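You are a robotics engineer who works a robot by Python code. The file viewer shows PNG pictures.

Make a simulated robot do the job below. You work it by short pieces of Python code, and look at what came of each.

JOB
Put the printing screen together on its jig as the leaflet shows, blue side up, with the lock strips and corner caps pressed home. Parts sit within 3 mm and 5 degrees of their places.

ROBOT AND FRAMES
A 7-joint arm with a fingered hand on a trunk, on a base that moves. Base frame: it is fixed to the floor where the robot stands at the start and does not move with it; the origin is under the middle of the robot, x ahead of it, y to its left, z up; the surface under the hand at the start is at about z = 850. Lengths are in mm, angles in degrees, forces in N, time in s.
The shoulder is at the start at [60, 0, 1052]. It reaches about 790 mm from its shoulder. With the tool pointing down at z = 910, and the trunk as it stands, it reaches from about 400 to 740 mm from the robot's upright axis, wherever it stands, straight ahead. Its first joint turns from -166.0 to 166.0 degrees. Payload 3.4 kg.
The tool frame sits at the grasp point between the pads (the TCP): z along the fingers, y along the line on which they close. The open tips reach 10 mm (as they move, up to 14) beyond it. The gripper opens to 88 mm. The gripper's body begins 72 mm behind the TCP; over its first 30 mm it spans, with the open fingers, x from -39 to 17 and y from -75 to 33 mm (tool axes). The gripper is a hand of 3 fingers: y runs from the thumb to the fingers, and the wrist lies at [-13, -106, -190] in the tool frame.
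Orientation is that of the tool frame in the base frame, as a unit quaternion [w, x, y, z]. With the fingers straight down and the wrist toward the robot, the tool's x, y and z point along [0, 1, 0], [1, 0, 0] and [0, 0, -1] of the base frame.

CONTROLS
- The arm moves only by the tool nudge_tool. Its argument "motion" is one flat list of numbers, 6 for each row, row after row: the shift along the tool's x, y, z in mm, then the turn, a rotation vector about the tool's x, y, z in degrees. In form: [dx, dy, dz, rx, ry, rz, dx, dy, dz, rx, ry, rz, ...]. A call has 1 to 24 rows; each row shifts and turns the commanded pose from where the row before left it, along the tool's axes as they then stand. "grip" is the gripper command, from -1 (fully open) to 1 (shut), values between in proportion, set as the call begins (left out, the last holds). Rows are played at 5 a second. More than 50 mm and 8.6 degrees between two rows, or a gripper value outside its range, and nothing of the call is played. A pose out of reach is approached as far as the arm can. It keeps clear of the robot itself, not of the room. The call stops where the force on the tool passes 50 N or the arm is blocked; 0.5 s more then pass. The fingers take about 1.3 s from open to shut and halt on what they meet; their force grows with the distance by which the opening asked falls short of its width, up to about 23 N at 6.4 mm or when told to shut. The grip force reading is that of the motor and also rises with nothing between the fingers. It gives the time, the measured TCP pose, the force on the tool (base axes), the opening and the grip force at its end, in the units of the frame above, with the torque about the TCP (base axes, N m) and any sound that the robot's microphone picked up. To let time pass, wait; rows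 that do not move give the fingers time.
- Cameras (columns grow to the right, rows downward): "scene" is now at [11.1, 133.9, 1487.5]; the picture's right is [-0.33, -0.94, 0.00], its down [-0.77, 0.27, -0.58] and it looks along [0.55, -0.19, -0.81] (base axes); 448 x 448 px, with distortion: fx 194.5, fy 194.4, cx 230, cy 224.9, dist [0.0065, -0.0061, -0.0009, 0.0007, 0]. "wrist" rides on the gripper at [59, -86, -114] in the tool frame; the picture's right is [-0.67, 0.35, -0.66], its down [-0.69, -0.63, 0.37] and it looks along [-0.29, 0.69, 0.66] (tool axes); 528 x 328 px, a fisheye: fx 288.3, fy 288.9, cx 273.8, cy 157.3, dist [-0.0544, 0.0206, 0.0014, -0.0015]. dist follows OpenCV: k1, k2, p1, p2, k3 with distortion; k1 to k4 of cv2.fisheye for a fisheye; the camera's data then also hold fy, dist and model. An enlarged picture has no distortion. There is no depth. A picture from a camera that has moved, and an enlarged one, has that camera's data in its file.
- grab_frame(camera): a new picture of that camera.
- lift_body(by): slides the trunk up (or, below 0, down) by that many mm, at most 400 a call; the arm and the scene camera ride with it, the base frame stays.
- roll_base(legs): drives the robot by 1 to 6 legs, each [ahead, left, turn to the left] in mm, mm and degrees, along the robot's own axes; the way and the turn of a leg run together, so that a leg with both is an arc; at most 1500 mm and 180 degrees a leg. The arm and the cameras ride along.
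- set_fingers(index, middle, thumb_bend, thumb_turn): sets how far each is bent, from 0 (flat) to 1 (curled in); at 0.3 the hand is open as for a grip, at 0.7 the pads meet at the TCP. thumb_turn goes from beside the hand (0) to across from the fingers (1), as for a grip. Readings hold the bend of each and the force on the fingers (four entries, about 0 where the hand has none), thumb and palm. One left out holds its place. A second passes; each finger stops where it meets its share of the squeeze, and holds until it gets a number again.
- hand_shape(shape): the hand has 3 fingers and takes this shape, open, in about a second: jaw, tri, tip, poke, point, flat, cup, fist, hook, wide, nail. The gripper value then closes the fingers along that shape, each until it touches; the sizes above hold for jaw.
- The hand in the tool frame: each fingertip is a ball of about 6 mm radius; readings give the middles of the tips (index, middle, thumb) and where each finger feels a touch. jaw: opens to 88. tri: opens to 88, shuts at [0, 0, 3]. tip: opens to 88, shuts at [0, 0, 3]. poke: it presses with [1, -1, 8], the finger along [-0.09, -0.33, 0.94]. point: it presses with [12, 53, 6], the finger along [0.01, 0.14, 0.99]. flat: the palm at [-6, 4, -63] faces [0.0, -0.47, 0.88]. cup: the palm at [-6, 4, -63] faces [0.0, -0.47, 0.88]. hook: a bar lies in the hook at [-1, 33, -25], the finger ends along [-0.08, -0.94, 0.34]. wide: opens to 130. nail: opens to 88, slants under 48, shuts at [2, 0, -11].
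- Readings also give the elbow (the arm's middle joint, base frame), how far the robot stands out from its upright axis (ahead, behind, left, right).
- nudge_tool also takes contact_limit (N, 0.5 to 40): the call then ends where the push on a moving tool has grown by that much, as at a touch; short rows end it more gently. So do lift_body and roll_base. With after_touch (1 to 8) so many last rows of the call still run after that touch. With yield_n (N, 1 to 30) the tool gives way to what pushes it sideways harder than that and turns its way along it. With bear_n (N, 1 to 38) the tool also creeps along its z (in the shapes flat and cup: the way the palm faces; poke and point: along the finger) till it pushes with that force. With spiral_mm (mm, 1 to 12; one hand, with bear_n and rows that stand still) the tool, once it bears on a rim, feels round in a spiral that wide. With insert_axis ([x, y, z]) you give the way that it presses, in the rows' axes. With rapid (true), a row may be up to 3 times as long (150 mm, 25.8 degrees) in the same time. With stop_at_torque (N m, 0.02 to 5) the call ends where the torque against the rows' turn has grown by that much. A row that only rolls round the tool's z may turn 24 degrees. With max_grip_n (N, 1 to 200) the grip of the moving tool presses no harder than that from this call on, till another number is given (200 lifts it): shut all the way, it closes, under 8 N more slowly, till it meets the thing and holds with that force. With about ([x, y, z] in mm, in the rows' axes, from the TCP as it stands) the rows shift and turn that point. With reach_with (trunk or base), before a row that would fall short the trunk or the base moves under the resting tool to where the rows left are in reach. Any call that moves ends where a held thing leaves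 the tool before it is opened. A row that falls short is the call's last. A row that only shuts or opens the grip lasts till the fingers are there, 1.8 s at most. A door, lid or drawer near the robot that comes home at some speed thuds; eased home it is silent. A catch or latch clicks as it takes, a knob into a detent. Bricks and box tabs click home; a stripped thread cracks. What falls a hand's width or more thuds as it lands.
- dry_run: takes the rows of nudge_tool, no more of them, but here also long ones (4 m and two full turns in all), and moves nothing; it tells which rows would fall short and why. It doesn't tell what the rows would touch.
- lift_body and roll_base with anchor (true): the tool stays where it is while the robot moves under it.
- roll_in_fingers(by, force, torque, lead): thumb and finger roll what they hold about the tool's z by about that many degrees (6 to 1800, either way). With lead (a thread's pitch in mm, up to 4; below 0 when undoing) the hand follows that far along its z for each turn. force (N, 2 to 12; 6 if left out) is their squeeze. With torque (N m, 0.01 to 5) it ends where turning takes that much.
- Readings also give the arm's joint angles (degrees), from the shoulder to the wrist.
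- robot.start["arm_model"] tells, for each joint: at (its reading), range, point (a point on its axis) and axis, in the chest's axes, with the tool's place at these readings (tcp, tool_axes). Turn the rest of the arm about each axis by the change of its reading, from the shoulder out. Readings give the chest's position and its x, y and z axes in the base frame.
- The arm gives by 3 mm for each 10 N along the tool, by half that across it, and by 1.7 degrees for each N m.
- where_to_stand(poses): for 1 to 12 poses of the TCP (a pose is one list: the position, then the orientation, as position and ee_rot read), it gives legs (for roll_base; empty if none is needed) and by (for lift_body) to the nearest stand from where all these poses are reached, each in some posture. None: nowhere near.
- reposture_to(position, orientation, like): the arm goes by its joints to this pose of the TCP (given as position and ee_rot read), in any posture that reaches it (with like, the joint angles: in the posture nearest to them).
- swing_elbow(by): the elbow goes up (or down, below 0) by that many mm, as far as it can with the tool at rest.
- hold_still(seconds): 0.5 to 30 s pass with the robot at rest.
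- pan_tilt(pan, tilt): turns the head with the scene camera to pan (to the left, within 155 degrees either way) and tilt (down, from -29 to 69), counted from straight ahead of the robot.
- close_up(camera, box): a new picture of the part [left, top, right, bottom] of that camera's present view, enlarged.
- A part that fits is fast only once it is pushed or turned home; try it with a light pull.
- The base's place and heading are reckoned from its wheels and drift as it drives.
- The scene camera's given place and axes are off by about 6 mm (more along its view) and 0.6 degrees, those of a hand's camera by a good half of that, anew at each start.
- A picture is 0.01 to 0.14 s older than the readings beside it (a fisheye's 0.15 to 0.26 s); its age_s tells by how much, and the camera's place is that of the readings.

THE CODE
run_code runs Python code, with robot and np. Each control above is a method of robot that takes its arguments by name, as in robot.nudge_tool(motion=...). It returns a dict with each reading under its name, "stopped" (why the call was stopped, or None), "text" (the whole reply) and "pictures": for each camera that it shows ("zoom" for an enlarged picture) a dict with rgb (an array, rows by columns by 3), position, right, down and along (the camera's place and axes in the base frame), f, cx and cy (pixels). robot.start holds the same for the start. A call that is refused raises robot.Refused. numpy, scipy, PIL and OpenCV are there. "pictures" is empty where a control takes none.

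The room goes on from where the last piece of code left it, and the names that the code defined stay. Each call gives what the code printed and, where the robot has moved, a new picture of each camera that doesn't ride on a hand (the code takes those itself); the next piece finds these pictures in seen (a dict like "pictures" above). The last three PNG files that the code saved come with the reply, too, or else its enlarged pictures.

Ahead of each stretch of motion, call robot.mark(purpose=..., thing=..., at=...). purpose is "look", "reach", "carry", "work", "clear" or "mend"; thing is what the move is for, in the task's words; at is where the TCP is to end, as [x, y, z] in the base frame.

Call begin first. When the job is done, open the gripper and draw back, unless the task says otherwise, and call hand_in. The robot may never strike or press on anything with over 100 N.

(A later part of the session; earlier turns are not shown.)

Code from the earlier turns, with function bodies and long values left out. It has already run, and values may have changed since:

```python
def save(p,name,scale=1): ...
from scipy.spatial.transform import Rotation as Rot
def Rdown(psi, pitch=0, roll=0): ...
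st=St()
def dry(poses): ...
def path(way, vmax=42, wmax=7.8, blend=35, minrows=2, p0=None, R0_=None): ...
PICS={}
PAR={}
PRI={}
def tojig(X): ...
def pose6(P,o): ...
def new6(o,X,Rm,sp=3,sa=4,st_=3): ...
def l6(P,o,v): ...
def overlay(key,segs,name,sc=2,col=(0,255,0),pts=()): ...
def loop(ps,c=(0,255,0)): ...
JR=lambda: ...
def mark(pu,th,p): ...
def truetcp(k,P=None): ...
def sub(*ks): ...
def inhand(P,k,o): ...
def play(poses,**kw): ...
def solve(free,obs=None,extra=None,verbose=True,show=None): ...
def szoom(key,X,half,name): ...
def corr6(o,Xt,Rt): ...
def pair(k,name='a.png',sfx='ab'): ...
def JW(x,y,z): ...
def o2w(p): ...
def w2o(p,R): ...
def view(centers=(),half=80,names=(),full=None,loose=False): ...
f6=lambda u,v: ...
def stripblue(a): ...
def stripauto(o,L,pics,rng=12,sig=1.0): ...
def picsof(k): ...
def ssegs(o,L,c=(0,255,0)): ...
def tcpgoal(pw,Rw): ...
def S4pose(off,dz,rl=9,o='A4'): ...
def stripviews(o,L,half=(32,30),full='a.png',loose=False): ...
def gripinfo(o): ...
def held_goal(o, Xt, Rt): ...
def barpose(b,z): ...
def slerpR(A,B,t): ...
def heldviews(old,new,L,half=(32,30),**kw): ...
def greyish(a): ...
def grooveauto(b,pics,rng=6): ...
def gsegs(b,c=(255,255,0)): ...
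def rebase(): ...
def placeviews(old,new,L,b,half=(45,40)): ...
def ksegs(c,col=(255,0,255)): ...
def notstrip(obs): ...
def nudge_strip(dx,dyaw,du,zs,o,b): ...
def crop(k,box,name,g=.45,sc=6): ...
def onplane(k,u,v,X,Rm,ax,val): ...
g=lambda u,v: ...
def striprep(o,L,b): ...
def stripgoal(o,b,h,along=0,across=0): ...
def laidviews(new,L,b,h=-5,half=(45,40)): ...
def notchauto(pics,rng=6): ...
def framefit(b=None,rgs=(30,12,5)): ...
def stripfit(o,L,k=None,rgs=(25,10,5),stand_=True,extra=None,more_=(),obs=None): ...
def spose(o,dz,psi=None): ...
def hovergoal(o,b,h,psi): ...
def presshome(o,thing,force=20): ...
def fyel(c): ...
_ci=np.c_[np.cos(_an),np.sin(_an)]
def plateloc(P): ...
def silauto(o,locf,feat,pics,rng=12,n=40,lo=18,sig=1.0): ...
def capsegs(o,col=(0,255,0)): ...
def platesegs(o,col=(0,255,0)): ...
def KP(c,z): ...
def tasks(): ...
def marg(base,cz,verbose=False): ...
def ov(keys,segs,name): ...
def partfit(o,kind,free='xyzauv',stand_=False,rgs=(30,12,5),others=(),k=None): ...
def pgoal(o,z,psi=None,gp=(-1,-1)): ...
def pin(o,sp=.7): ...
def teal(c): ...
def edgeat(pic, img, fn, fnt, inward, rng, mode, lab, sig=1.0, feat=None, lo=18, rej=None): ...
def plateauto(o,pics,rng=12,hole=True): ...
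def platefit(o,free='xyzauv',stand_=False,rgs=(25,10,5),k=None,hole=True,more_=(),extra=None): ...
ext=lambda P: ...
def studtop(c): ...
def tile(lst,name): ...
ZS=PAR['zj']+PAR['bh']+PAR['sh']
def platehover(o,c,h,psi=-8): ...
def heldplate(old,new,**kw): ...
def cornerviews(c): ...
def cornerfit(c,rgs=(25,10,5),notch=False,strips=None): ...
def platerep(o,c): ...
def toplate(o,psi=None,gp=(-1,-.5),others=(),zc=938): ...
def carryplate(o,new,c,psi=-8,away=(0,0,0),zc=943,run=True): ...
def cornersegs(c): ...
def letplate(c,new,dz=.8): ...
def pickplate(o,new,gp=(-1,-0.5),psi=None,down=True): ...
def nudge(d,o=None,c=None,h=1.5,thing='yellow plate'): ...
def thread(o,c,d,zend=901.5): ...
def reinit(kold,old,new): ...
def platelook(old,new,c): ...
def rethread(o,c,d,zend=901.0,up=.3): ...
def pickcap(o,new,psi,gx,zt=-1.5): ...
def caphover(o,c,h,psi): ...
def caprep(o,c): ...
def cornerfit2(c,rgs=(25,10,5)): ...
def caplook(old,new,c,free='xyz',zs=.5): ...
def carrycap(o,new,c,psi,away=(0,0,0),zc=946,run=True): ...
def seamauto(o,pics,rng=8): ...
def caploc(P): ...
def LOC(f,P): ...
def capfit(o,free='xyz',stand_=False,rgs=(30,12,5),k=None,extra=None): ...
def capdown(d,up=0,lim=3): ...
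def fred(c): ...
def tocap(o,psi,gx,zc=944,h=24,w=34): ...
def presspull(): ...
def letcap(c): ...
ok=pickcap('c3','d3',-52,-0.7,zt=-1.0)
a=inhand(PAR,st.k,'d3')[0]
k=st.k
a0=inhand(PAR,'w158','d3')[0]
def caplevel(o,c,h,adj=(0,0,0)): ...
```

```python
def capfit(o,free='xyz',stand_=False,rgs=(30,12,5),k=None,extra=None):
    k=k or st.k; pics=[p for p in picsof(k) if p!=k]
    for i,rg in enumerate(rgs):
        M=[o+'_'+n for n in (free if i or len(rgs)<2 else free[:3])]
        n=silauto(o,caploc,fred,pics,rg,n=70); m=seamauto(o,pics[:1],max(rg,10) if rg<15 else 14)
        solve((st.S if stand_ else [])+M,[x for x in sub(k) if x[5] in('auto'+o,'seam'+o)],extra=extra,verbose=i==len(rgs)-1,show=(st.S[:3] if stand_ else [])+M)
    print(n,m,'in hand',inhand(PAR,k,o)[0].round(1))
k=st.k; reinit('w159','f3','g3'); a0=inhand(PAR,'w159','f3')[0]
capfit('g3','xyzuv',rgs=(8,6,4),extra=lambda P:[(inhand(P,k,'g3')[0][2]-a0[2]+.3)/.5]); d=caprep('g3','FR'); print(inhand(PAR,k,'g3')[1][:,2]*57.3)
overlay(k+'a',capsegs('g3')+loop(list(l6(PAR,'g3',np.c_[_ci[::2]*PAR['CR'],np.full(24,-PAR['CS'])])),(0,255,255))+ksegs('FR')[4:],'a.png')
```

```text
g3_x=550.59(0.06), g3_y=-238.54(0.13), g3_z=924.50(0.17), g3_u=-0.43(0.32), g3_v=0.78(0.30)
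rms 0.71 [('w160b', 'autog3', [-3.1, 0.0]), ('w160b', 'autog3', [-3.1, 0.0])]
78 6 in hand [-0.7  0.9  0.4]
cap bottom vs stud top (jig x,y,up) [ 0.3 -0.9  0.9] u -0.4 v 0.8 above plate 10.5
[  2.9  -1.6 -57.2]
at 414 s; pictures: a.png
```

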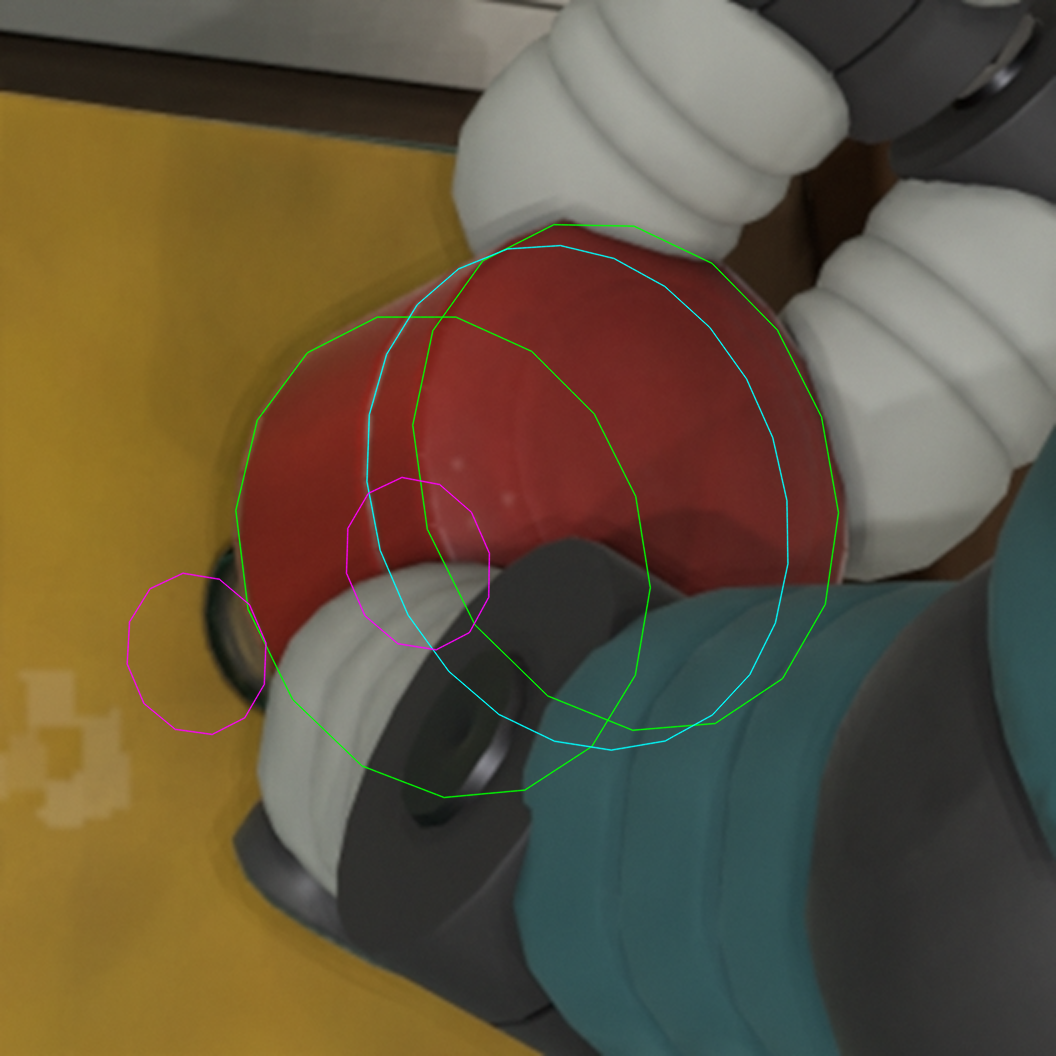

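```python
def caplook(old,new,c,free='xyz',zs=.5,rgs=(12,7,5)):
    ko=st.k; a,A=inhand(PAR,ko,old); k=view([o2w(st.p)+st.R@(a+[0,0,7])],half=[36]); cornerviews(c); cornerfit2(c)
    tp,tR=truetcp(k); new6(new,tp+tR@a,tR@A,sp=2,sa=1,st_=4)
    capfit(new,free,rgs=rgs,extra=lambda P:[(inhand(P,k,new)[0][2]-a[2])/zs]); d=caprep(new,c)
    sg=capsegs(new)+ksegs(c)[4:]+platesegs('P'+c,(255,255,0))[:12]; ov([k+'a',k+'b'],sg,'b.png'); return d
r=capdown(np.array([.2,-.5,d[2]+.4])); d=caplook('g3','h3','FR')
```

```text
t 416.2 stop: stopped in row 7: the force on the tool changed by as much as was asked; the commanded pose now lies on the row's line, as far along as the tool got | p [ 551.6 -230.9  924. ] yaw -44.9 tz [0.1 3.3] | F [-0.3, 0.4, 0.6] T [0.02, -0.02, -0.02] w 13.1 g 12.3 | cmd-meas [-1.4 -3.  -0.7]
    ['touch: [[4.4, 9.0, 2.8], [-5.6, 8.7, 3.0], [-0.6, -9.4, 3.0]]', "joints allow a turn about the tool's z of: [70.0, -60.0]", "stopped in row 7: the force on the tool changed by as much as was asked; the commanded pose now lies on the row's line, as far along as the tool got"]
[8.4, 4.6, 0.0, 0.0, 11.4, 0.0] [[5.8, 12.4, 3.1], [-9.2, 12.4, 3.0], [0.6, -12.7, 1.7]]
view w161
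e161_dx=-1.43(0.05), e161_dy=-4.53(0.07), e161_dz=-1.67(0.11), e161_rz=-0.51(0.03)
rms 0.75 [('w161', 'autoh48', [-2.8, 0.0]), ('w161', 'autoh48', [-2.9, 0.0]), ('w161', 'autoh48', [-3.0, 0.0]), ('w161', 'autoh48', [-3.0, 0.0]), ('w161', 'autoh48', [-3.1, 0.0]), ('w161', 'autoh48', [-3.2, 0.0]), ('w161', 'autoh48', [-3.2, 0.0]), ('w161', 'autoh48', [-3.3, 0.0]), ('w161c', 'autoPFR', [3.3, 0.0]), ('w161c', 'autoPFR', [2.8, 0.0])]
mesh 53 strips [40, 36] plate [22, 12, 0]
h3_x=550.29(0.04), h3_y=-236.82(0.12), h3_z=921.62(0.16)
rms 1.02 [('w161a', 'autoh3', [-3.9, 0.0]), ('w161a', 'seamh3', [-3.8, 0.0]), ('w161a', 'seamh3', [-3.6, 0.0]), ('w161a', 'seamh3', [-3.8, 0.0]), ('w161b', 'autoh3', [-2.9, 0.0]), ('w161b', 'autoh3', [-4.3, 0.0]), ('w161b', 'autoh3', [-4.1, 0.0])]
84 7 in hand [-0.8  0.8 -0.1]
cap bottom vs stud top (jig x,y,up) [-0.2  0.9 -1.9] u 0.2 v 0.6 above plate 7.6
at 416 s; pictures: scene, b.png
```

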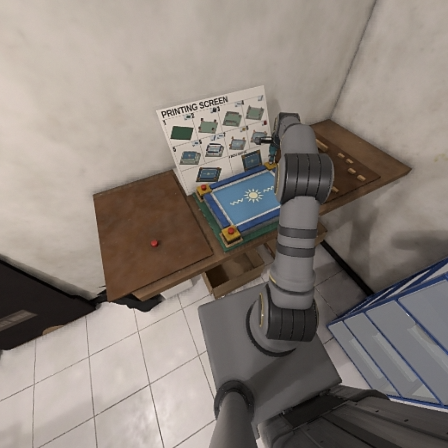

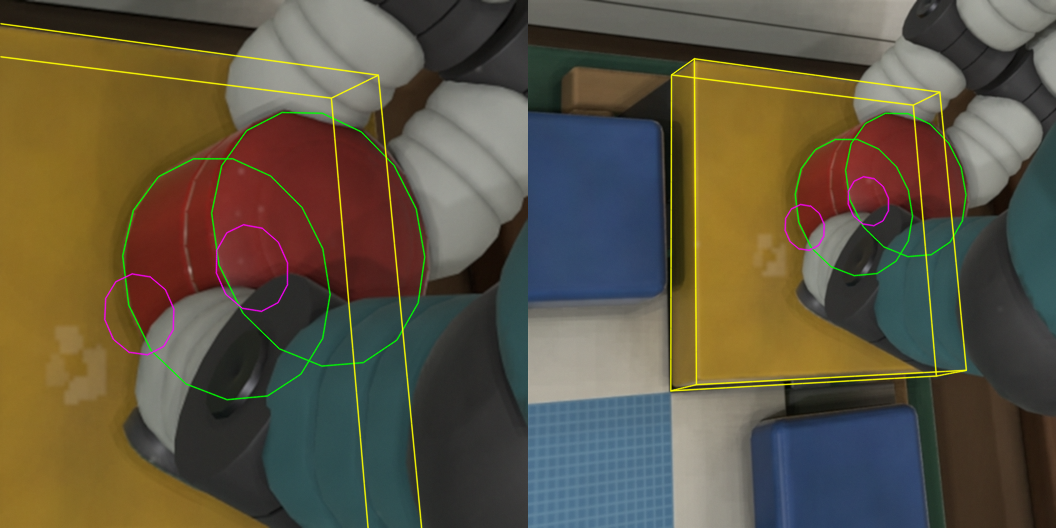

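```python
r=capdown(np.array([-.2,1.1,d[2]+.6]),up=.1); d=caplook('h3','i3','FR')
```

```text
t 418.1 stop: None | p [ 551.4 -232.7  915.8] yaw -44.9 tz [0.1 3.3] | F [0.3, -0.5, 1.7] T [-0.01, 0.01, 0.01] w 12.9 g 12.2 | cmd-meas [-1.2 -1.1 -3.4]
    ['touch: [[5.2, 8.2, 2.7], [-6.4, 8.9, 2.2], [-0.9, -9.1, 2.9]]', "joints allow a turn about the tool's z of: [70.0, -60.0]"]
[8.5, 3.9, 0.1, 0.1, 10.2, 0.1] [[5.8, 12.4, 3.1], [-9.2, 12.4, 3.0], [-1.2, -11.8, 2.4]]
view w162
e162_dx=-1.27(0.04), e162_dy=-3.88(0.07), e162_dz=-1.68(0.11), e162_rz=-0.49(0.03)
rms 0.77 [('w162', 'autoh48', [-2.9, 0.0]), ('w162', 'autoh48', [-3.6, 0.0]), ('w162', 'autoh48', [-3.3, 0.0]), ('w162', 'autoh48', [-3.4, 0.0]), ('w162', 'autoh48', [-2.8, 0.0]), ('w162', 'autoh48', [-3.6, 0.0]), ('w162', 'autoh48', [-3.3, 0.0]), ('w162', 'autoh48', [-3.7, 0.0]), ('w162b', 'autoPFR', [3.5, 0.0]), ('w162c', 'autoPFR', [3.5, 0.0])]
mesh 53 strips [39, 34] plate [17, 12, 0]
i3_x=550.06(0.04), i3_y=-238.81(0.12), i3_z=914.26(0.16)
rms 1.25 [('w162a', 'autoi3', [-3.2, 0.0]), ('w162a', 'autoi3', [-3.3, 0.0]), ('w162a', 'autoi3', [-3.6, 0.0]), ('w162a', 'seami3', [-2.7, 0.0]), ('w162a', 'seami3', [-4.0, 0.0]), ('w162a', 'seami3', [-5.6, 0.0]), ('w162a', 'seami3', [-5.9, 0.0]), ('w162a', 'seami3', [-7.2, 0.0]), ('w162b', 'autoi3', [-3.4, 0.0]), ('w162b', 'autoi3', [-3.8, 0.0])]
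84 7 in hand [-1.1  1.3 -0.6]
cap bottom vs stud top (jig x,y,up) [-0.1 -1.1 -9.3] u 0.2 v 0.6 above plate 0.3
at 418 s; pictures: scene, b.png
```

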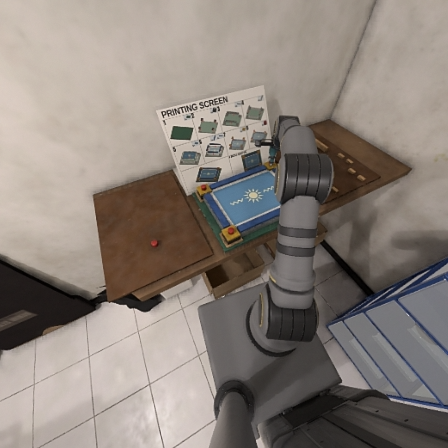

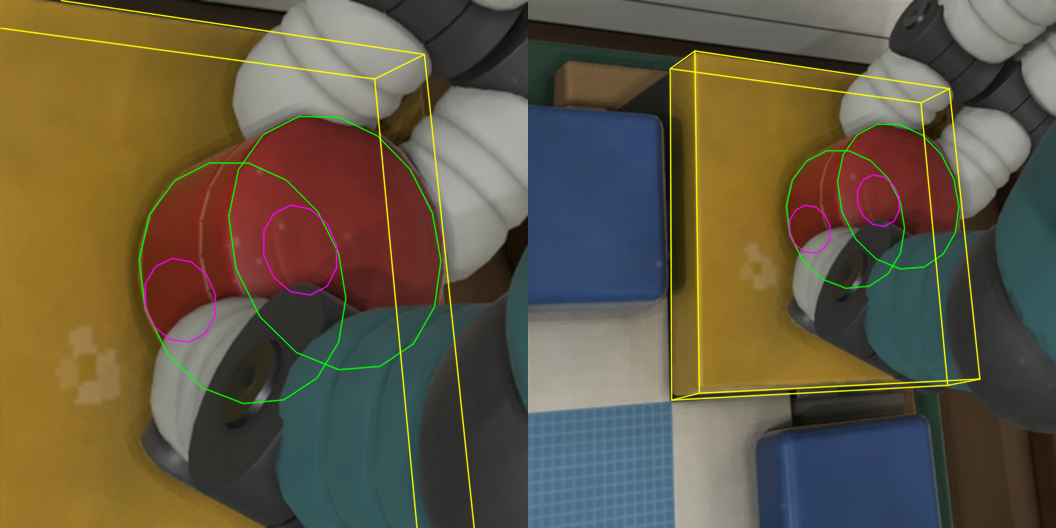

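```python
rebase(); pP=st.cp.copy(); mark('work','red corner cap',pP-[0,0,1])
r=play([(pP-[0,0,z],st.cR) for z in (1.2,2.4,3.4,3.4)],contact_limit=8); print(r['finger forces'])
```

```text
t 419.3 stop: None | p [ 551.2 -232.8  913.2] yaw -44.9 tz [0.2 3.3] | F [1.4, -0.6, 5.1] T [0.02, 0.01, 0.04] w 12.8 g 12.3 | cmd-meas [-1.3 -1.3 -2.9]
    ['touch: [[5.3, 9.3, 2.5], [-7.0, 9.8, 2.2], [-0.2, -8.8, 2.0]]', "joints allow a turn about the tool's z of: [70.0, -60.0]", 'heard: snap']
[9.3, 3.4, 0.0, 0.0, 11.0, 0.1]
at 419 s; pictures: scene
```

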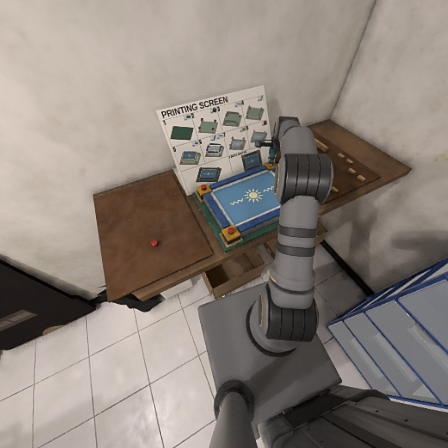

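```python
def pull():
    up=st.last['contact_force'][2]/1.45+1.9; p=st.cp.copy(); mark('work','red corner cap',p+[0,0,1])
    r=play([(p+[0,0,up*t],st.cR) for t in (.55,1,1,1)]); print('pull',r.get('mean force')); return r['mean force'][2]<-1.3
if pull(): letcap('FR')
```

```text
t 420.2 stop: None | p [ 552.2 -232.5  915.1] yaw -44.9 tz [-0.1  3.4] | F [-0.4, -0.1, -0.6] T [0.02, 0.03, 0.02] w 12.7 g 12.5 | cmd-meas [-2.3 -1.6  0.7]
    ['mean force: [0.81, 0.1, -0.66]', 'touch: [[2.9, 9.2, 2.7], [-6.4, 9.2, 2.9], [0.6, -9.8, 2.5]]', "joints allow a turn about the tool's z of: [70.0, -60.0]"]
pull [0.81, 0.1, -0.66]
at 420 s; pictures: scene
```

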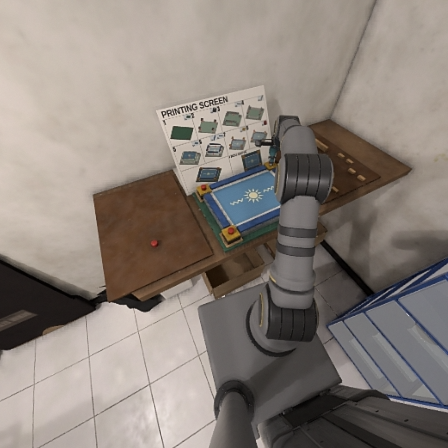

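```python
r=play([(st.cp+[0,0,z],st.cR) for z in (.8,1.6,1.6,1.6)]); print(r.get('mean force'))
if r['mean force'][2]<-1.6: letcap('FR')
else: d=caplook('i3','j3','FR',zs=2)
```

```text
t 421.1 stop: None | p [ 551.3 -232.1  916.7] yaw -44.8 tz [0.1 3.4] | F [0.1, 0.1, -2.9] T [0.01, -0.01, 0.0] w 12.8 g 12.4 | cmd-meas [-1.4 -2.   0.7]
    ['mean force: [-0.52, -0.2, -2.42]', 'touch: [[4.5, 9.5, 3.3], [-6.8, 8.9, 2.6], [-0.2, -9.2, 3.7]]', "joints allow a turn about the tool's z of: [70.0, -60.0]"]
[-0.52, -0.2, -2.42]
t 422.5 stop: None | p [ 551.7 -231.7  917.6] yaw -44.9 tz [0.1 3.4] | F [-0.2, 0.1, -0.4] T [0.03, -0.01, 0.01] w 32.1 g 0.1 | cmd-meas [-1.8 -2.4 -0.2]
    ['mean force: [-0.02, -0.17, -1.52]', "joints allow a turn about the tool's z of: [70.0, -60.0]"]
view w163
e163_dx=-1.37(0.04), e163_dy=-4.49(0.09), e163_dz=-0.86(0.15), e163_rz=-0.39(0.03)
rms 0.66 [('w163', 'autoh48', [-2.8, 0.0]), ('w163', 'autoh48', [-2.8, 0.0]), ('w163', 'autoh48', [-3.3, 0.0]), ('w163', 'autoh48', [-3.1, 0.0]), ('w163', 'autoh48', [-2.8, 0.0]), ('w163', 'autoh48', [-2.9, 0.0])]
mesh 53 notch 0 strips [40, 26]
PFR_x=550.14(0.05), PFR_y=-237.50(0.03), PFR_a=170.52(0.13)
rms 0.64 [('w163a', 'autoPFR', [-2.9, 0.0]), ('w163c', 'autoPFR', [3.0, 0.0])]
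[30, 12, 0] in hand [-1.3  1.2 15.8] rel yaw 35.8
hole bottom vs stud top (jig x,y,up) [ -0.1   0.2 -16.8] dyaw -1.1 u 0.1 v 0.2 above block 0.7
KFR_x=550.32(0.02), KFR_y=-238.01(0.07), KFR_z=914.85(0.10)
rms 0.75 [('w163a', 'autoKFR', [-4.7, 0.0]), ('w163b', 'autoKFR', [-4.8, 0.0]), ('w163b', 'autoKFR', [-5.5, 0.0])]
132 13 in hand [-0.9  1.2  1.5]
cap bottom vs stud top (jig x,y,up) [ 0.1 -0.3 -8.7] u 0.0 v 0.0 above plate 0.8
at 423 s; pictures: scene, b.png
```

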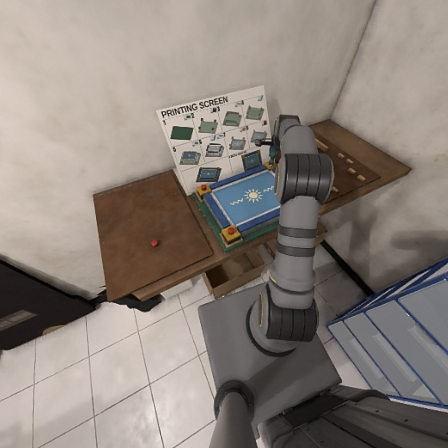

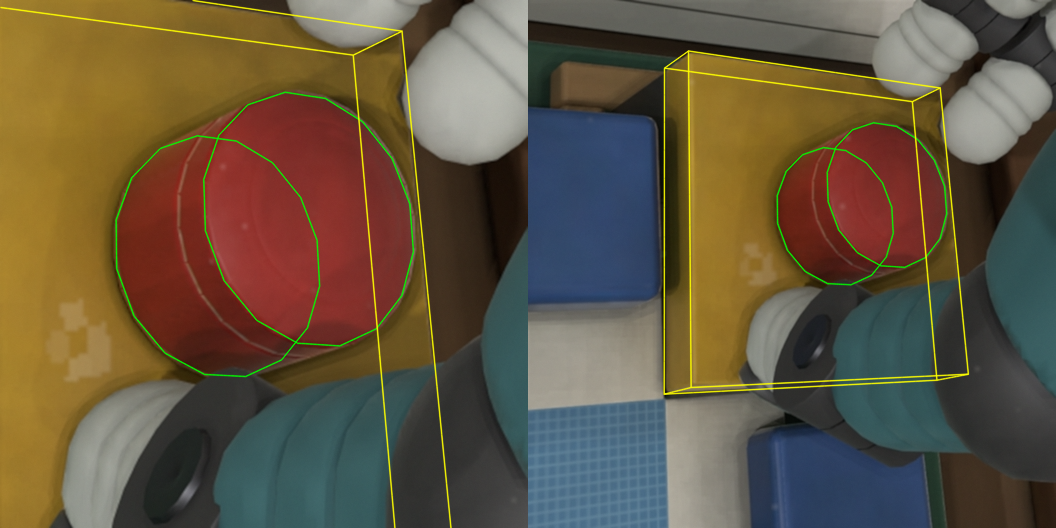

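```python
tocap('c2',-35,-1.0,h=26,zc=948)
```

```text
17 every row is in reach
[[110.0, -149.0, 931.0], [107.0, -134.0, 948.0], [98.0, -95.0, 947.0], [-2.0, 336.0, 941.0], [-10.0, 373.0, 939.0], [-12.0, 380.0, 913.0], [-12.0, 380.0, 898.0]]
t 427.2 stop: None | p [500.8 307.8 901.1] yaw -34.2 tz [-0.2  0.1] | F [-0.6, -0.2, 0.2] T [0.0, 0.0, 0.0] w 32.2 g 0.0 | cmd-meas [ 0.6 -1.3 -2.7]
    ["joints allow a turn about the tool's z of: [110.0, -40.0]"]
[-34.2, 13.1, 18.4, 110.2, -49.3, 54.8, 98.9]
view w164
e164_dx=2.06(0.48), e164_dy=-4.65(0.50), e164_dz=-1.54(0.25), c2_x=502.79(0.48), c2_y=303.69(0.49), c2_z=872.40(0.20)
rms 0.53 [('w164a', 'autoc2', [4.6, 0.0])]
65 12 in hand [ 1.  -0.3 27.2]
tips rel. cap top (jig) [[22.8, -7.7, 22.0], [16.0, -19.5, 23.1], [-21.8, 9.7, 24.6]]
at 427 s; pictures: scene, a.png, b.png
```

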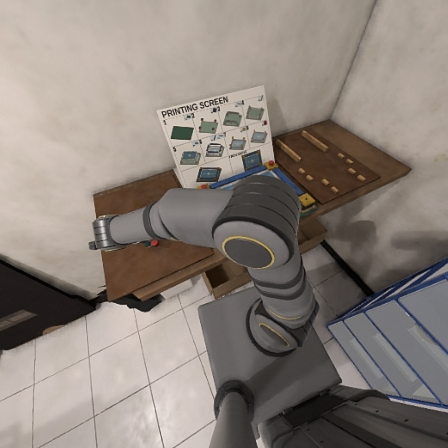

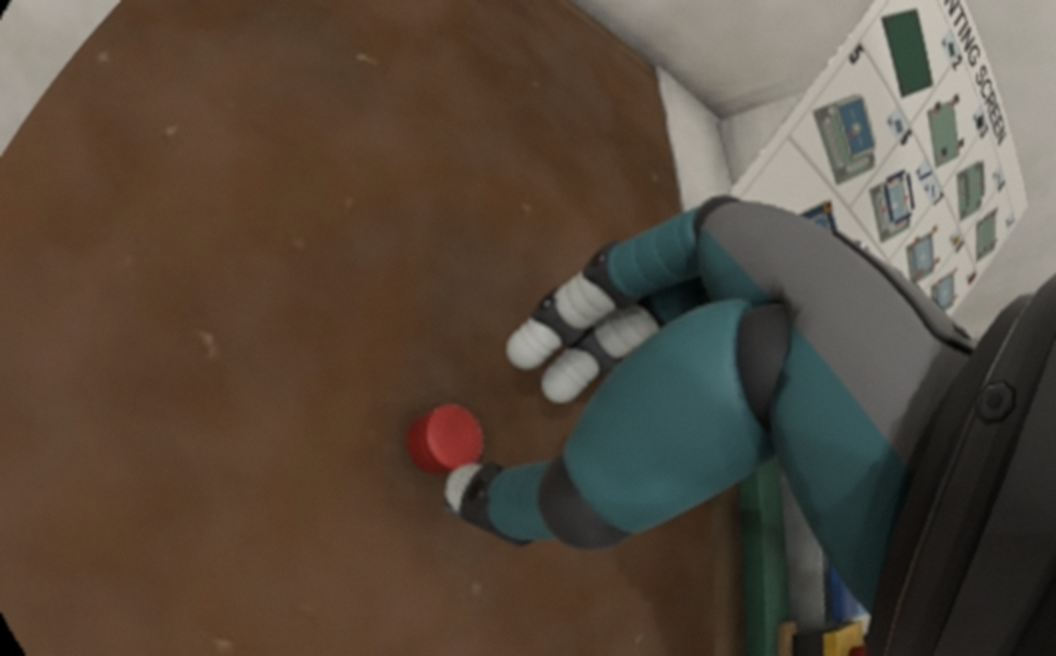

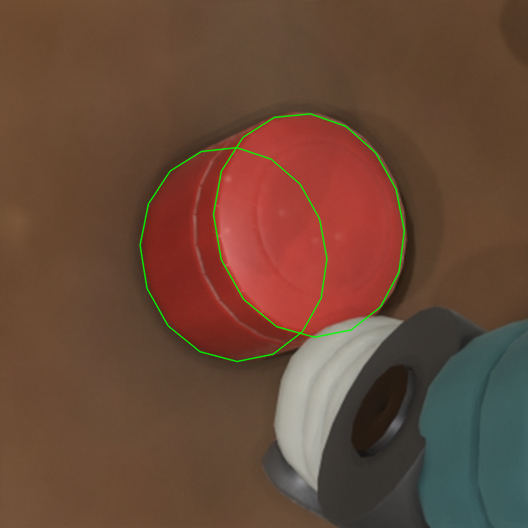

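```python
ok=pickcap('c2','d2',-35,-0.5,zt=-1.8)
a=inhand(PAR,st.k,'d2')[0]
def caphover(o,c,h,psi):
    a,A=inhand(PAR,st.k,o); R=Rdown(psi); return w2o(KP(c,ZS+PAR['CH']+h+1.5)-R@(a+[0,1.3,0]),R)
if ok and abs(a[0]+.5)<2.6 and -3.5<a[2]<1: d=carrycap('d2','f2','NR',-35,zc=952)
```

```text
[  1.3   0.9 -29. ]
t 428.9 stop: None | p [501.5 307.7 873.6] yaw -34.7 tz [ 0.2 -0.1] | F [0.4, 0.3, -0.9] T [0.0, 0.01, -0.03] w 32.2 g 0.0 | cmd-meas [-0.3 -1.4 -3. ]
    ["joints allow a turn about the tool's z of: [110.0, -40.0]"]
[0.1, 0.0, 0.1, 0.0, 0.0, 0.0]
t 430.3 stop: None | p [501.4 307.8 873.5] yaw -34.7 tz [ 0.2 -0.1] | F [-0.1, -0.3, 0.6] T [0.01, -0.04, 0.01] w 13.1 g 11.8 | cmd-meas [-0.2 -1.5 -2.9]
    ['mean force: [0.2, 0.23, -0.2]', 'touch: [[3.6, 8.4, 3.3], [-7.0, 7.1, 3.1], [0.3, -12.2, 3.3]]', "joints allow a turn about the tool's z of: [110.0, -40.0]"]
[[4.6, 10.0, 3.1], [-8.5, 9.9, 3.5], [-0.2, -15.0, 1.5]] [8.0, 4.2, 0.1, 0.0, 11.0, 0.0]
view w165
d2_x=501.85(0.07), d2_y=306.44(0.13), d2_z=873.22(0.17)
rms 0.87 [('w165a', 'autod2', [-4.0, 0.0]), ('w165a', 'autod2', [3.7, 0.0])]
43 8 in hand [-0.8 -2.2 -0.3]
20 every row is in reach
t 435.4 stop: None | p [ 329.  -206.4  926.3] yaw -35.0 tz [0.1 0.1] | F [0.6, 0.0, -0.6] T [-0.02, -0.01, 0.0] w 10.5 g 8.2 | cmd-meas [3.8 1.  2.9]
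    ['touch: [[3.6, 7.5, 3.6], [-6.7, 7.9, 4.4], [-1.0, -10.2, 3.1]]', "joints allow a turn about the tool's z of: [180.0, -130.0]"]
[-48.7, -27.1, -87.2, 118.9, -22.9, 29.1, -10.7] [4.7, 4.2, 0.0, 0.0, 7.4, 0.1] [[6.1, 9.9, 3.2], [-9.0, 10.9, 3.7], [0.0, -13.6, 1.9]]
view w166
e166_dx=-1.81(0.03), e166_dy=-2.86(0.07), e166_dz=-0.13(0.13), e166_rz=-0.44(0.02)
rms 0.77 [('w166', 'autoM1', [-3.2, 0.0]), ('w166', 'autoM1', [-4.3, 0.0]), ('w166g', 'autoG2', [4.2, 0.0]), ('w166g', 'autoG2', [4.2, 0.0]), ('w166g', 'autoG2', [4.8, 0.0]), ('w166g', 'autoG2', [4.8, 0.0]), ('w166g', 'autoG2', [5.0, 0.0])]
mesh 75 strips [58, 61] plate [29, 28, 0]
f2_x=326.96(0.07), f2_y=-210.72(0.14), f2_z=924.83(0.19)
rms 0.96 [('w166a', 'seamf2', [3.0, 0.0]), ('w166a', 'seamf2', [2.7, 0.0]), ('w166a', 'seamf2', [3.5, 0.0]), ('w166a', 'seamf2', [2.9, 0.0]), ('w166b', 'autof2', [-4.2, 0.0]), ('w166b', 'autof2', [-3.3, 0.0])]
80 7 in hand [-2.4 -0.3  1.1]
cap bottom vs stud top (jig x,y,up) [-4.5 -3.9  1.3] u 0.4 v 0.1 above plate 10.8
at 435 s; pictures: scene, a.png, b.png
```

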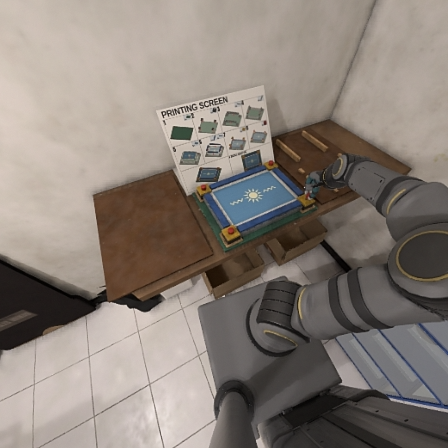

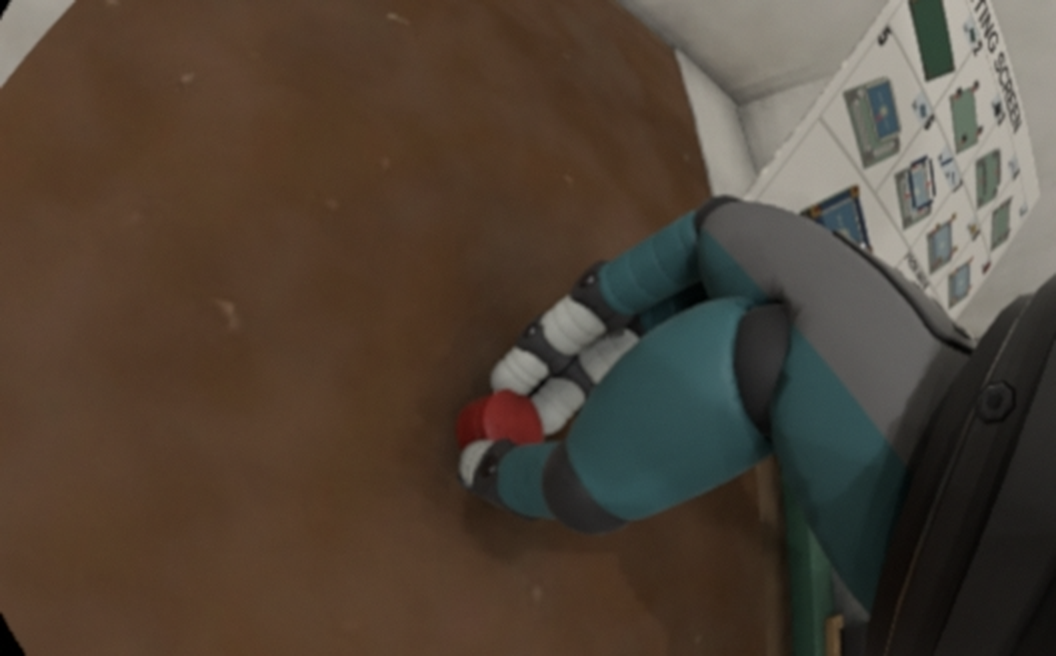

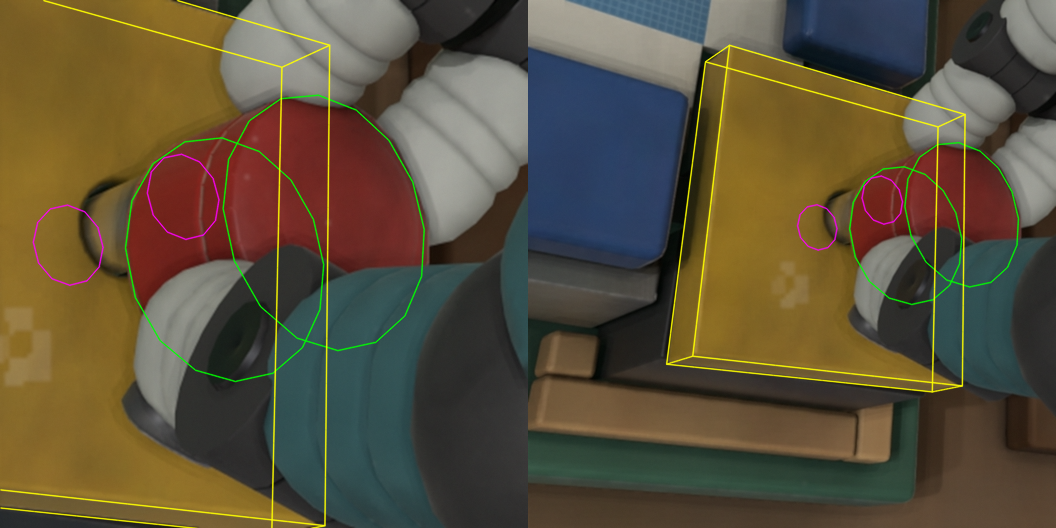

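```python
print(st.last['elbow'],tojig(st.last['elbow']))
rebase(); p=st.cp+JR()@[4.5*.9,3.5*.9,0]+[0,0,.8]; mark('carry','red corner cap',p)
r=play([(np.r_[(st.cp*.5+p*.5)[:2],p[2]],st.cR),(p,st.cR)],contact_limit=2.5)
d=caplook('f2','g2','NR',free='xyzuv')
```

```text
[23.5, 47.5, 1217.3] [-451.5   58.3 1217.3]
t 436.3 stop: None | p [ 335.7 -202.7  927.7] yaw -35.0 tz [0.1 0.1] | F [-0.5, 0.4, -0.2] T [0.0, 0.0, -0.02] w 10.6 g 8.5 | cmd-meas [-2.9 -1.8 -1. ]
    ['touch: [[4.3, 7.5, 3.1], [-6.7, 7.5, 4.4], [-1.5, -9.5, 2.8]]', "joints allow a turn about the tool's z of: [180.0, -130.0]"]
view w167
e167_dx=-3.11(0.05), e167_dy=-2.42(0.09), e167_dz=-1.13(0.15), e167_rz=-0.45(0.02)
rms 0.78 [('w167', 'autoM1', [-3.0, 0.0]), ('w167', 'autoM1', [-3.4, 0.0]), ('w167', 'autoM1', [-3.0, 0.0]), ('w167', 'autoM1', [-4.5, 0.0]), ('w167', 'autoM1', [3.6, 0.0]), ('w167g', 'autoG2', [4.0, 0.0]), ('w167g', 'autoG2', [4.0, 0.0]), ('w167g', 'autoG2', [4.2, 0.0]), ('w167g', 'autoG2', [4.5, 0.0]), ('w167g', 'autoG2', [4.5, 0.0])]
mesh 74 strips [59, 63] plate [30, 22, 0]
g2_x=330.80(0.08), g2_y=-207.38(0.13), g2_z=926.25(0.19), g2_u=2.22(0.24), g2_v=-0.14(0.35)
rms 0.76 [('w167a', 'autog2', [2.7, 0.0]), ('w167a', 'autog2', [2.7, 0.0]), ('w167b', 'autog2', [-4.0, 0.0]), ('w167b', 'autog2', [-2.9, 0.0])]
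83 7 in hand [-2.4 -0.4  0.7]
cap bottom vs stud top (jig x,y,up) [-1.1  0.4  2.7] u 2.2 v -0.1 above plate 12.3
at 436 s; pictures: scene, b.png
```

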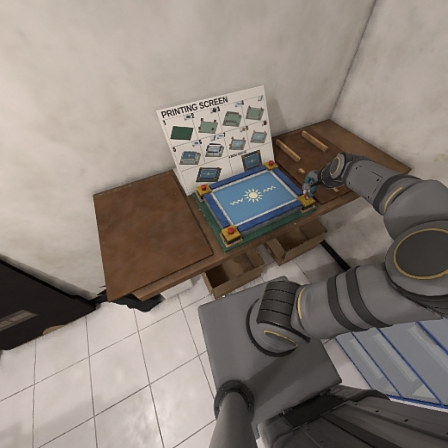

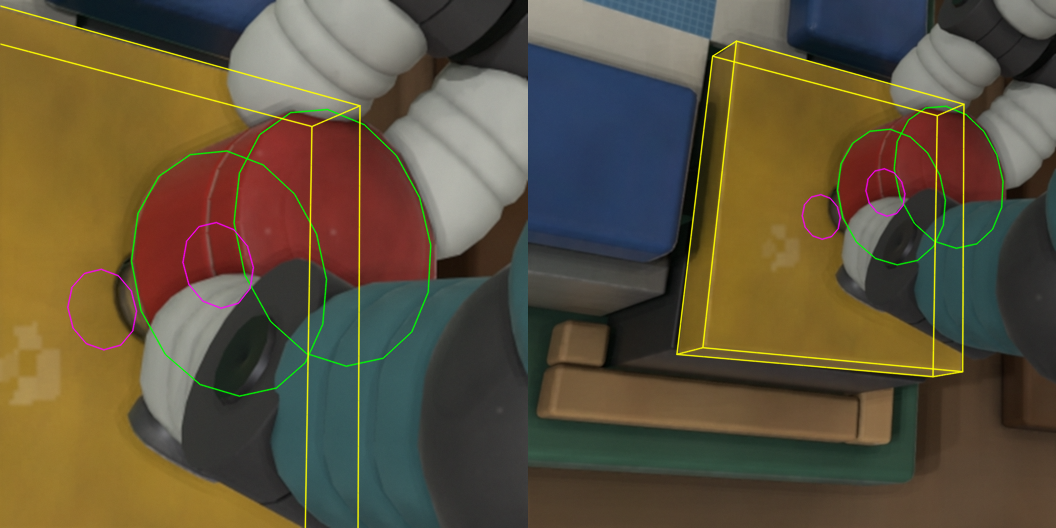

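```python
r=capdown(np.array([-1.1,.7,d[2]+.8]),up=-1.2); d=caplook('g2','h2','NR')
```

```text
t 439.0 stop: stopped in row 10: the force on the tool changed by as much as was asked; the commanded pose now lies on the row's line, as far along as the tool got | p [ 336.4 -203.7  914.7] yaw -35.0 tz [0.1 0.1] | F [-1.3, -0.1, -1.3] T [0.0, 0.01, -0.01] w 12.2 g 10.3 | cmd-meas [-3.1 -0.9 -0.7]
    ['touch: [[4.6, 6.5, 2.6], [-8.0, 6.6, 3.2], [0.4, -9.5, 3.0]]', "joints allow a turn about the tool's z of: [200.0, -140.0]", 'heard: snap', "stopped in row 10: the force on the tool changed by as much as was asked; the commanded pose now lies on the row's line, as far along as the tool got"]
[5.5, 5.2, 0.0, 0.1, 9.5, 0.1] [[6.1, 9.9, 3.2], [-9.9, 9.5, 3.1], [0.8, -15.0, 2.0]]
view w168
e168_dx=-2.36(0.06), e168_dy=-1.94(0.11), e168_dz=0.70(0.19), e168_rz=-0.58(0.02)
rms 1.09 [('w168', 'autoM1', [-2.9, 0.0]), ('w168', 'autoM1', [-3.2, 0.0]), ('w168', 'autoM1', [-3.1, 0.0]), ('w168b', 'autoPNR', [5.0, 0.0]), ('w168b', 'autoPNR', [5.2, 0.0]), ('w168b', 'autoPNR', [5.1, 0.0]), ('w168b', 'autoPNR', [5.1, 0.0]), ('w168e', 'autoG2', [3.3, 0.0]), ('w168e', 'autoG2', [3.0, 0.0]), ('w168g', 'autoG2', [5.2, 0.0]), ('w168g', 'autoG2', [5.2, 0.0]), ('w168g', 'autoG2', [5.3, 0.0]), ('w168g', 'autoG2', [5.4, 0.0]), ('w168g', 'autoG2', [5.4, 0.0]), ('w168a', 'autoPNR', [8.2, 0.0])]
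mesh 70 strips [57, 66] plate [26, 14, 0]
h2_x=331.88(0.08), h2_y=-207.45(0.15), h2_z=915.61(0.20)
rms 1.11 [('w168a', 'autoh2', [-3.3, 0.0]), ('w168a', 'autoh2', [3.1, 0.0]), ('w168a', 'autoh2', [3.2, 0.0]), ('w168a', 'autoh2', [3.2, 0.0]), ('w168a', 'seamh2', [-3.4, 0.0]), ('w168a', 'seamh2', [-2.9, 0.0]), ('w168a', 'seamh2', [-3.5, 0.0]), ('w168a', 'seamh2', [-4.0, 0.0]), ('w168b', 'autoh2', [-4.3, 0.0]), ('w168b', 'autoh2', [-3.0, 0.0])]
79 6 in hand [-2.4 -0.5  0.2]
cap bottom vs stud top (jig x,y,up) [-0.1  0.5 -8. ] u 2.3 v 0.2 above plate 1.6
at 439 s; pictures: scene, b.png
```

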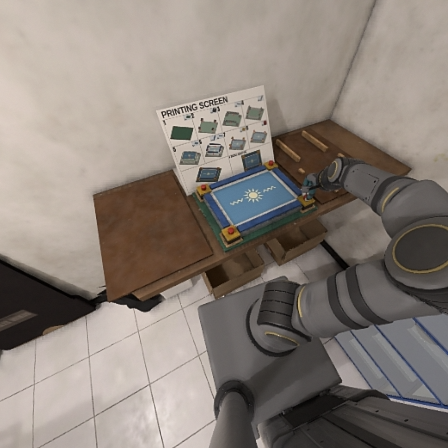

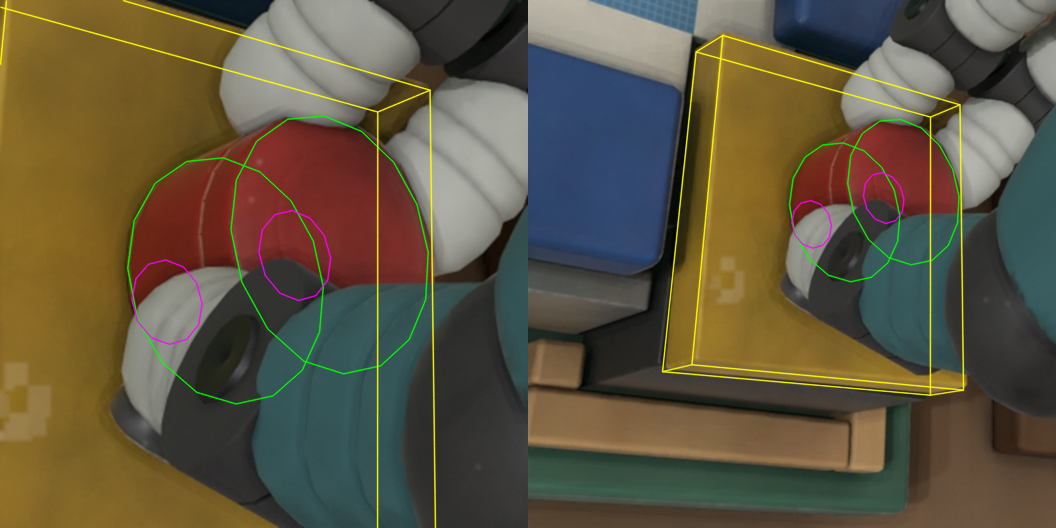

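```python
rebase(); p0=st.cp.copy(); mark('work','red corner cap',p0)
r=play([(p0-[0,0,z],st.cR) for z in (1.8,3.6,5,5)],contact_limit=8)
up=r['contact_force'][2]/1.45+3.2; p=st.cp.copy()
r=play([(p+[0,0,up*t],st.cR) for t in (.45,.85,1,1,1)]); print('pull',r.get('mean force'))
if r['mean force'][2]<-1.5: letcap('NR')
```

```text
t 440.2 stop: None | p [ 336.5 -204.   912.4] yaw -35.0 tz [0.1 0.1] | F [-3.4, 0.0, 5.9] T [0.03, 0.03, -0.04] w 12.4 g 11.9 | cmd-meas [-3.   0.2 -1.6]
    ['touch: [[3.9, 5.5, 3.0], [-7.7, 6.9, 1.6], [0.2, -10.9, 1.8]]', "joints allow a turn about the tool's z of: [200.0, -160.0]"]
t 441.3 stop: None | p [ 336.1 -203.6  916.3] yaw -35.0 tz [0.  0.2] | F [0.2, 0.7, -3.6] T [-0.01, 0.0, 0.03] w 12.1 g 11.6 | cmd-meas [-2.6 -0.2  1.8]
    ['mean force: [-0.22, 0.33, -3.47]', 'touch: [[2.7, 7.4, 2.9], [-7.6, 8.1, 3.6], [-0.3, -10.1, 1.6]]', "joints allow a turn about the tool's z of: [180.0, -150.0]"]
pull [-0.22, 0.33, -3.47]
t 443.6 stop: None | p [ 335.3 -203.6  916.5] yaw -35.0 tz [0.1 0.1] | F [0.5, 0.2, 0.0] T [0.01, 0.0, -0.02] w 35.4 g 0.0 | cmd-meas [-1.8 -0.2  1.6]
    ['mean force: [-0.25, -0.1, -0.23]', "joints allow a turn about the tool's z of: [200.0, -140.0]"]
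view w169
e169_dx=-2.29(0.09), e169_dy=-1.37(0.13), e169_dz=0.24(0.24), e169_rz=-0.53(0.02)
rms 0.68 [('w169', 'autoM1', [-3.6, 0.0]), ('w169', 'autoM1', [-3.6, 0.0]), ('w169', 'autoM1', [-4.2, 0.0]), ('w169', 'autoM1', [-3.8, 0.0]), ('w169', 'autoG2', [2.7, 0.0]), ('w169e', 'autoG2', [2.9, 0.0])]
mesh 70 notch 0 strips [58, 62]
PNR_x=331.76(0.03), PNR_y=-207.41(0.04), PNR_a=83.96(0.12)
rms 0.98 [('w169a', 'autoPNR', [2.8, 0.0]), ('w169a', 'autoPNR', [3.5, 0.0]), ('w169a', 'autoPNR', [4.2, 0.0]), ('w169b', 'autoPNR', [3.0, 0.0]), ('w169b', 'autoPNR', [2.8, 0.0])]
[37, 13, 0] in hand [-2.9  0.  15.7] rel yaw 29.5
hole bottom vs stud top (jig x,y,up) [ -0.1  -0.  -17.1] dyaw 1.8 u -0.4 v 0.1 above block 0.3
KNR_x=331.14(0.03), KNR_y=-206.58(0.08), KNR_z=915.75(0.11)
rms 0.83 [('w169a', 'autoKNR', [-2.8, 0.0]), ('w169b', 'autoKNR', [-4.7, 0.0])]
134 14 in hand [-2.6 -1.   0.2]
cap bottom vs stud top (jig x,y,up) [-0.9  0.7 -7.8] u 0.0 v 0.0 above plate 1.7
at 444 s; pictures: scene, b.png
```

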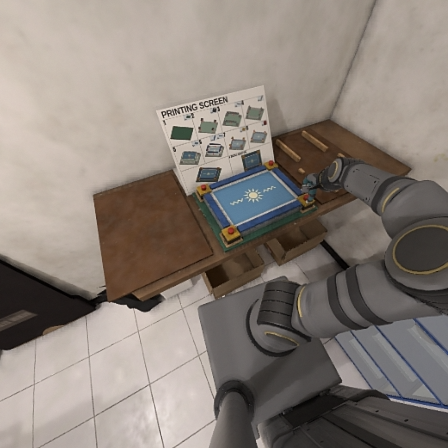

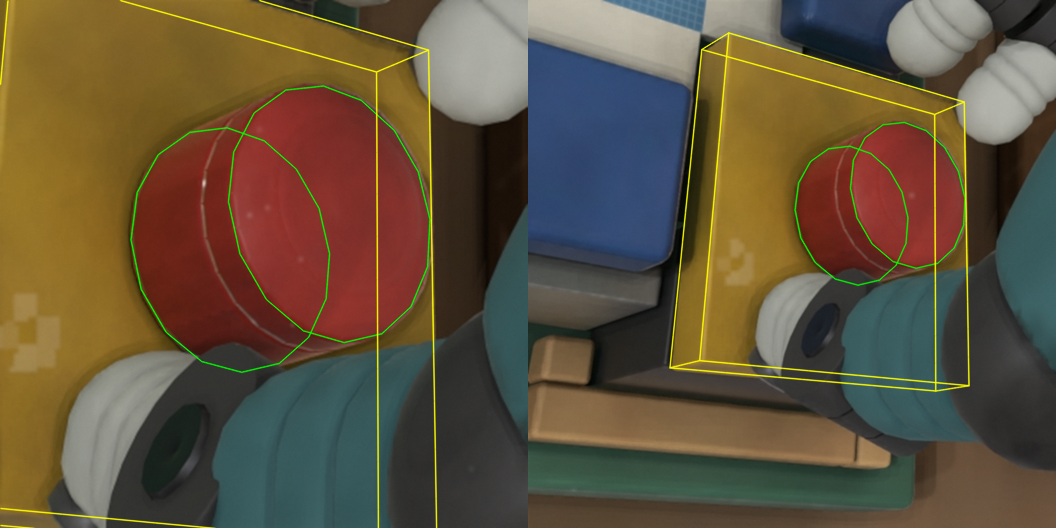

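```python
rebase(); pe=st.cp+JR()@[-25,-30,0]+[0,0,110]
ps=path([(st.cp+[0,0,45],st.cR),(pe,st.cR)],blend=20,vmax=36); t=dry(ps); print(t.split('\n')[0])
if 'every row' in t:
    mark('clear','printing screen',pe); r=play(ps+[ps[-1]],grip=-1,max_grip_n=200)
    szoom('sfA',JW(0,0,895),72,'a.png')
    k=view([KP('NR',900),KP('FR',900)],half=[40,32],full='b.png'); pair(k,'c.png')
```

```text
every row is in reach
t 445.2 stop: None | p [ 306.9 -229.9 1027.4] yaw -35.0 tz [0.2 0.2] | F [-0.2, -0.4, 0.4] T [0.03, 0.01, -0.01] w 82.8 g 0.1 | cmd-meas [-2.7  0.7 -1.5]
    ["joints allow a turn about the tool's z of: [150.0, -90.0]"]
view w170
at 445 s; pictures: scene, a.png, b.png, c.png
```

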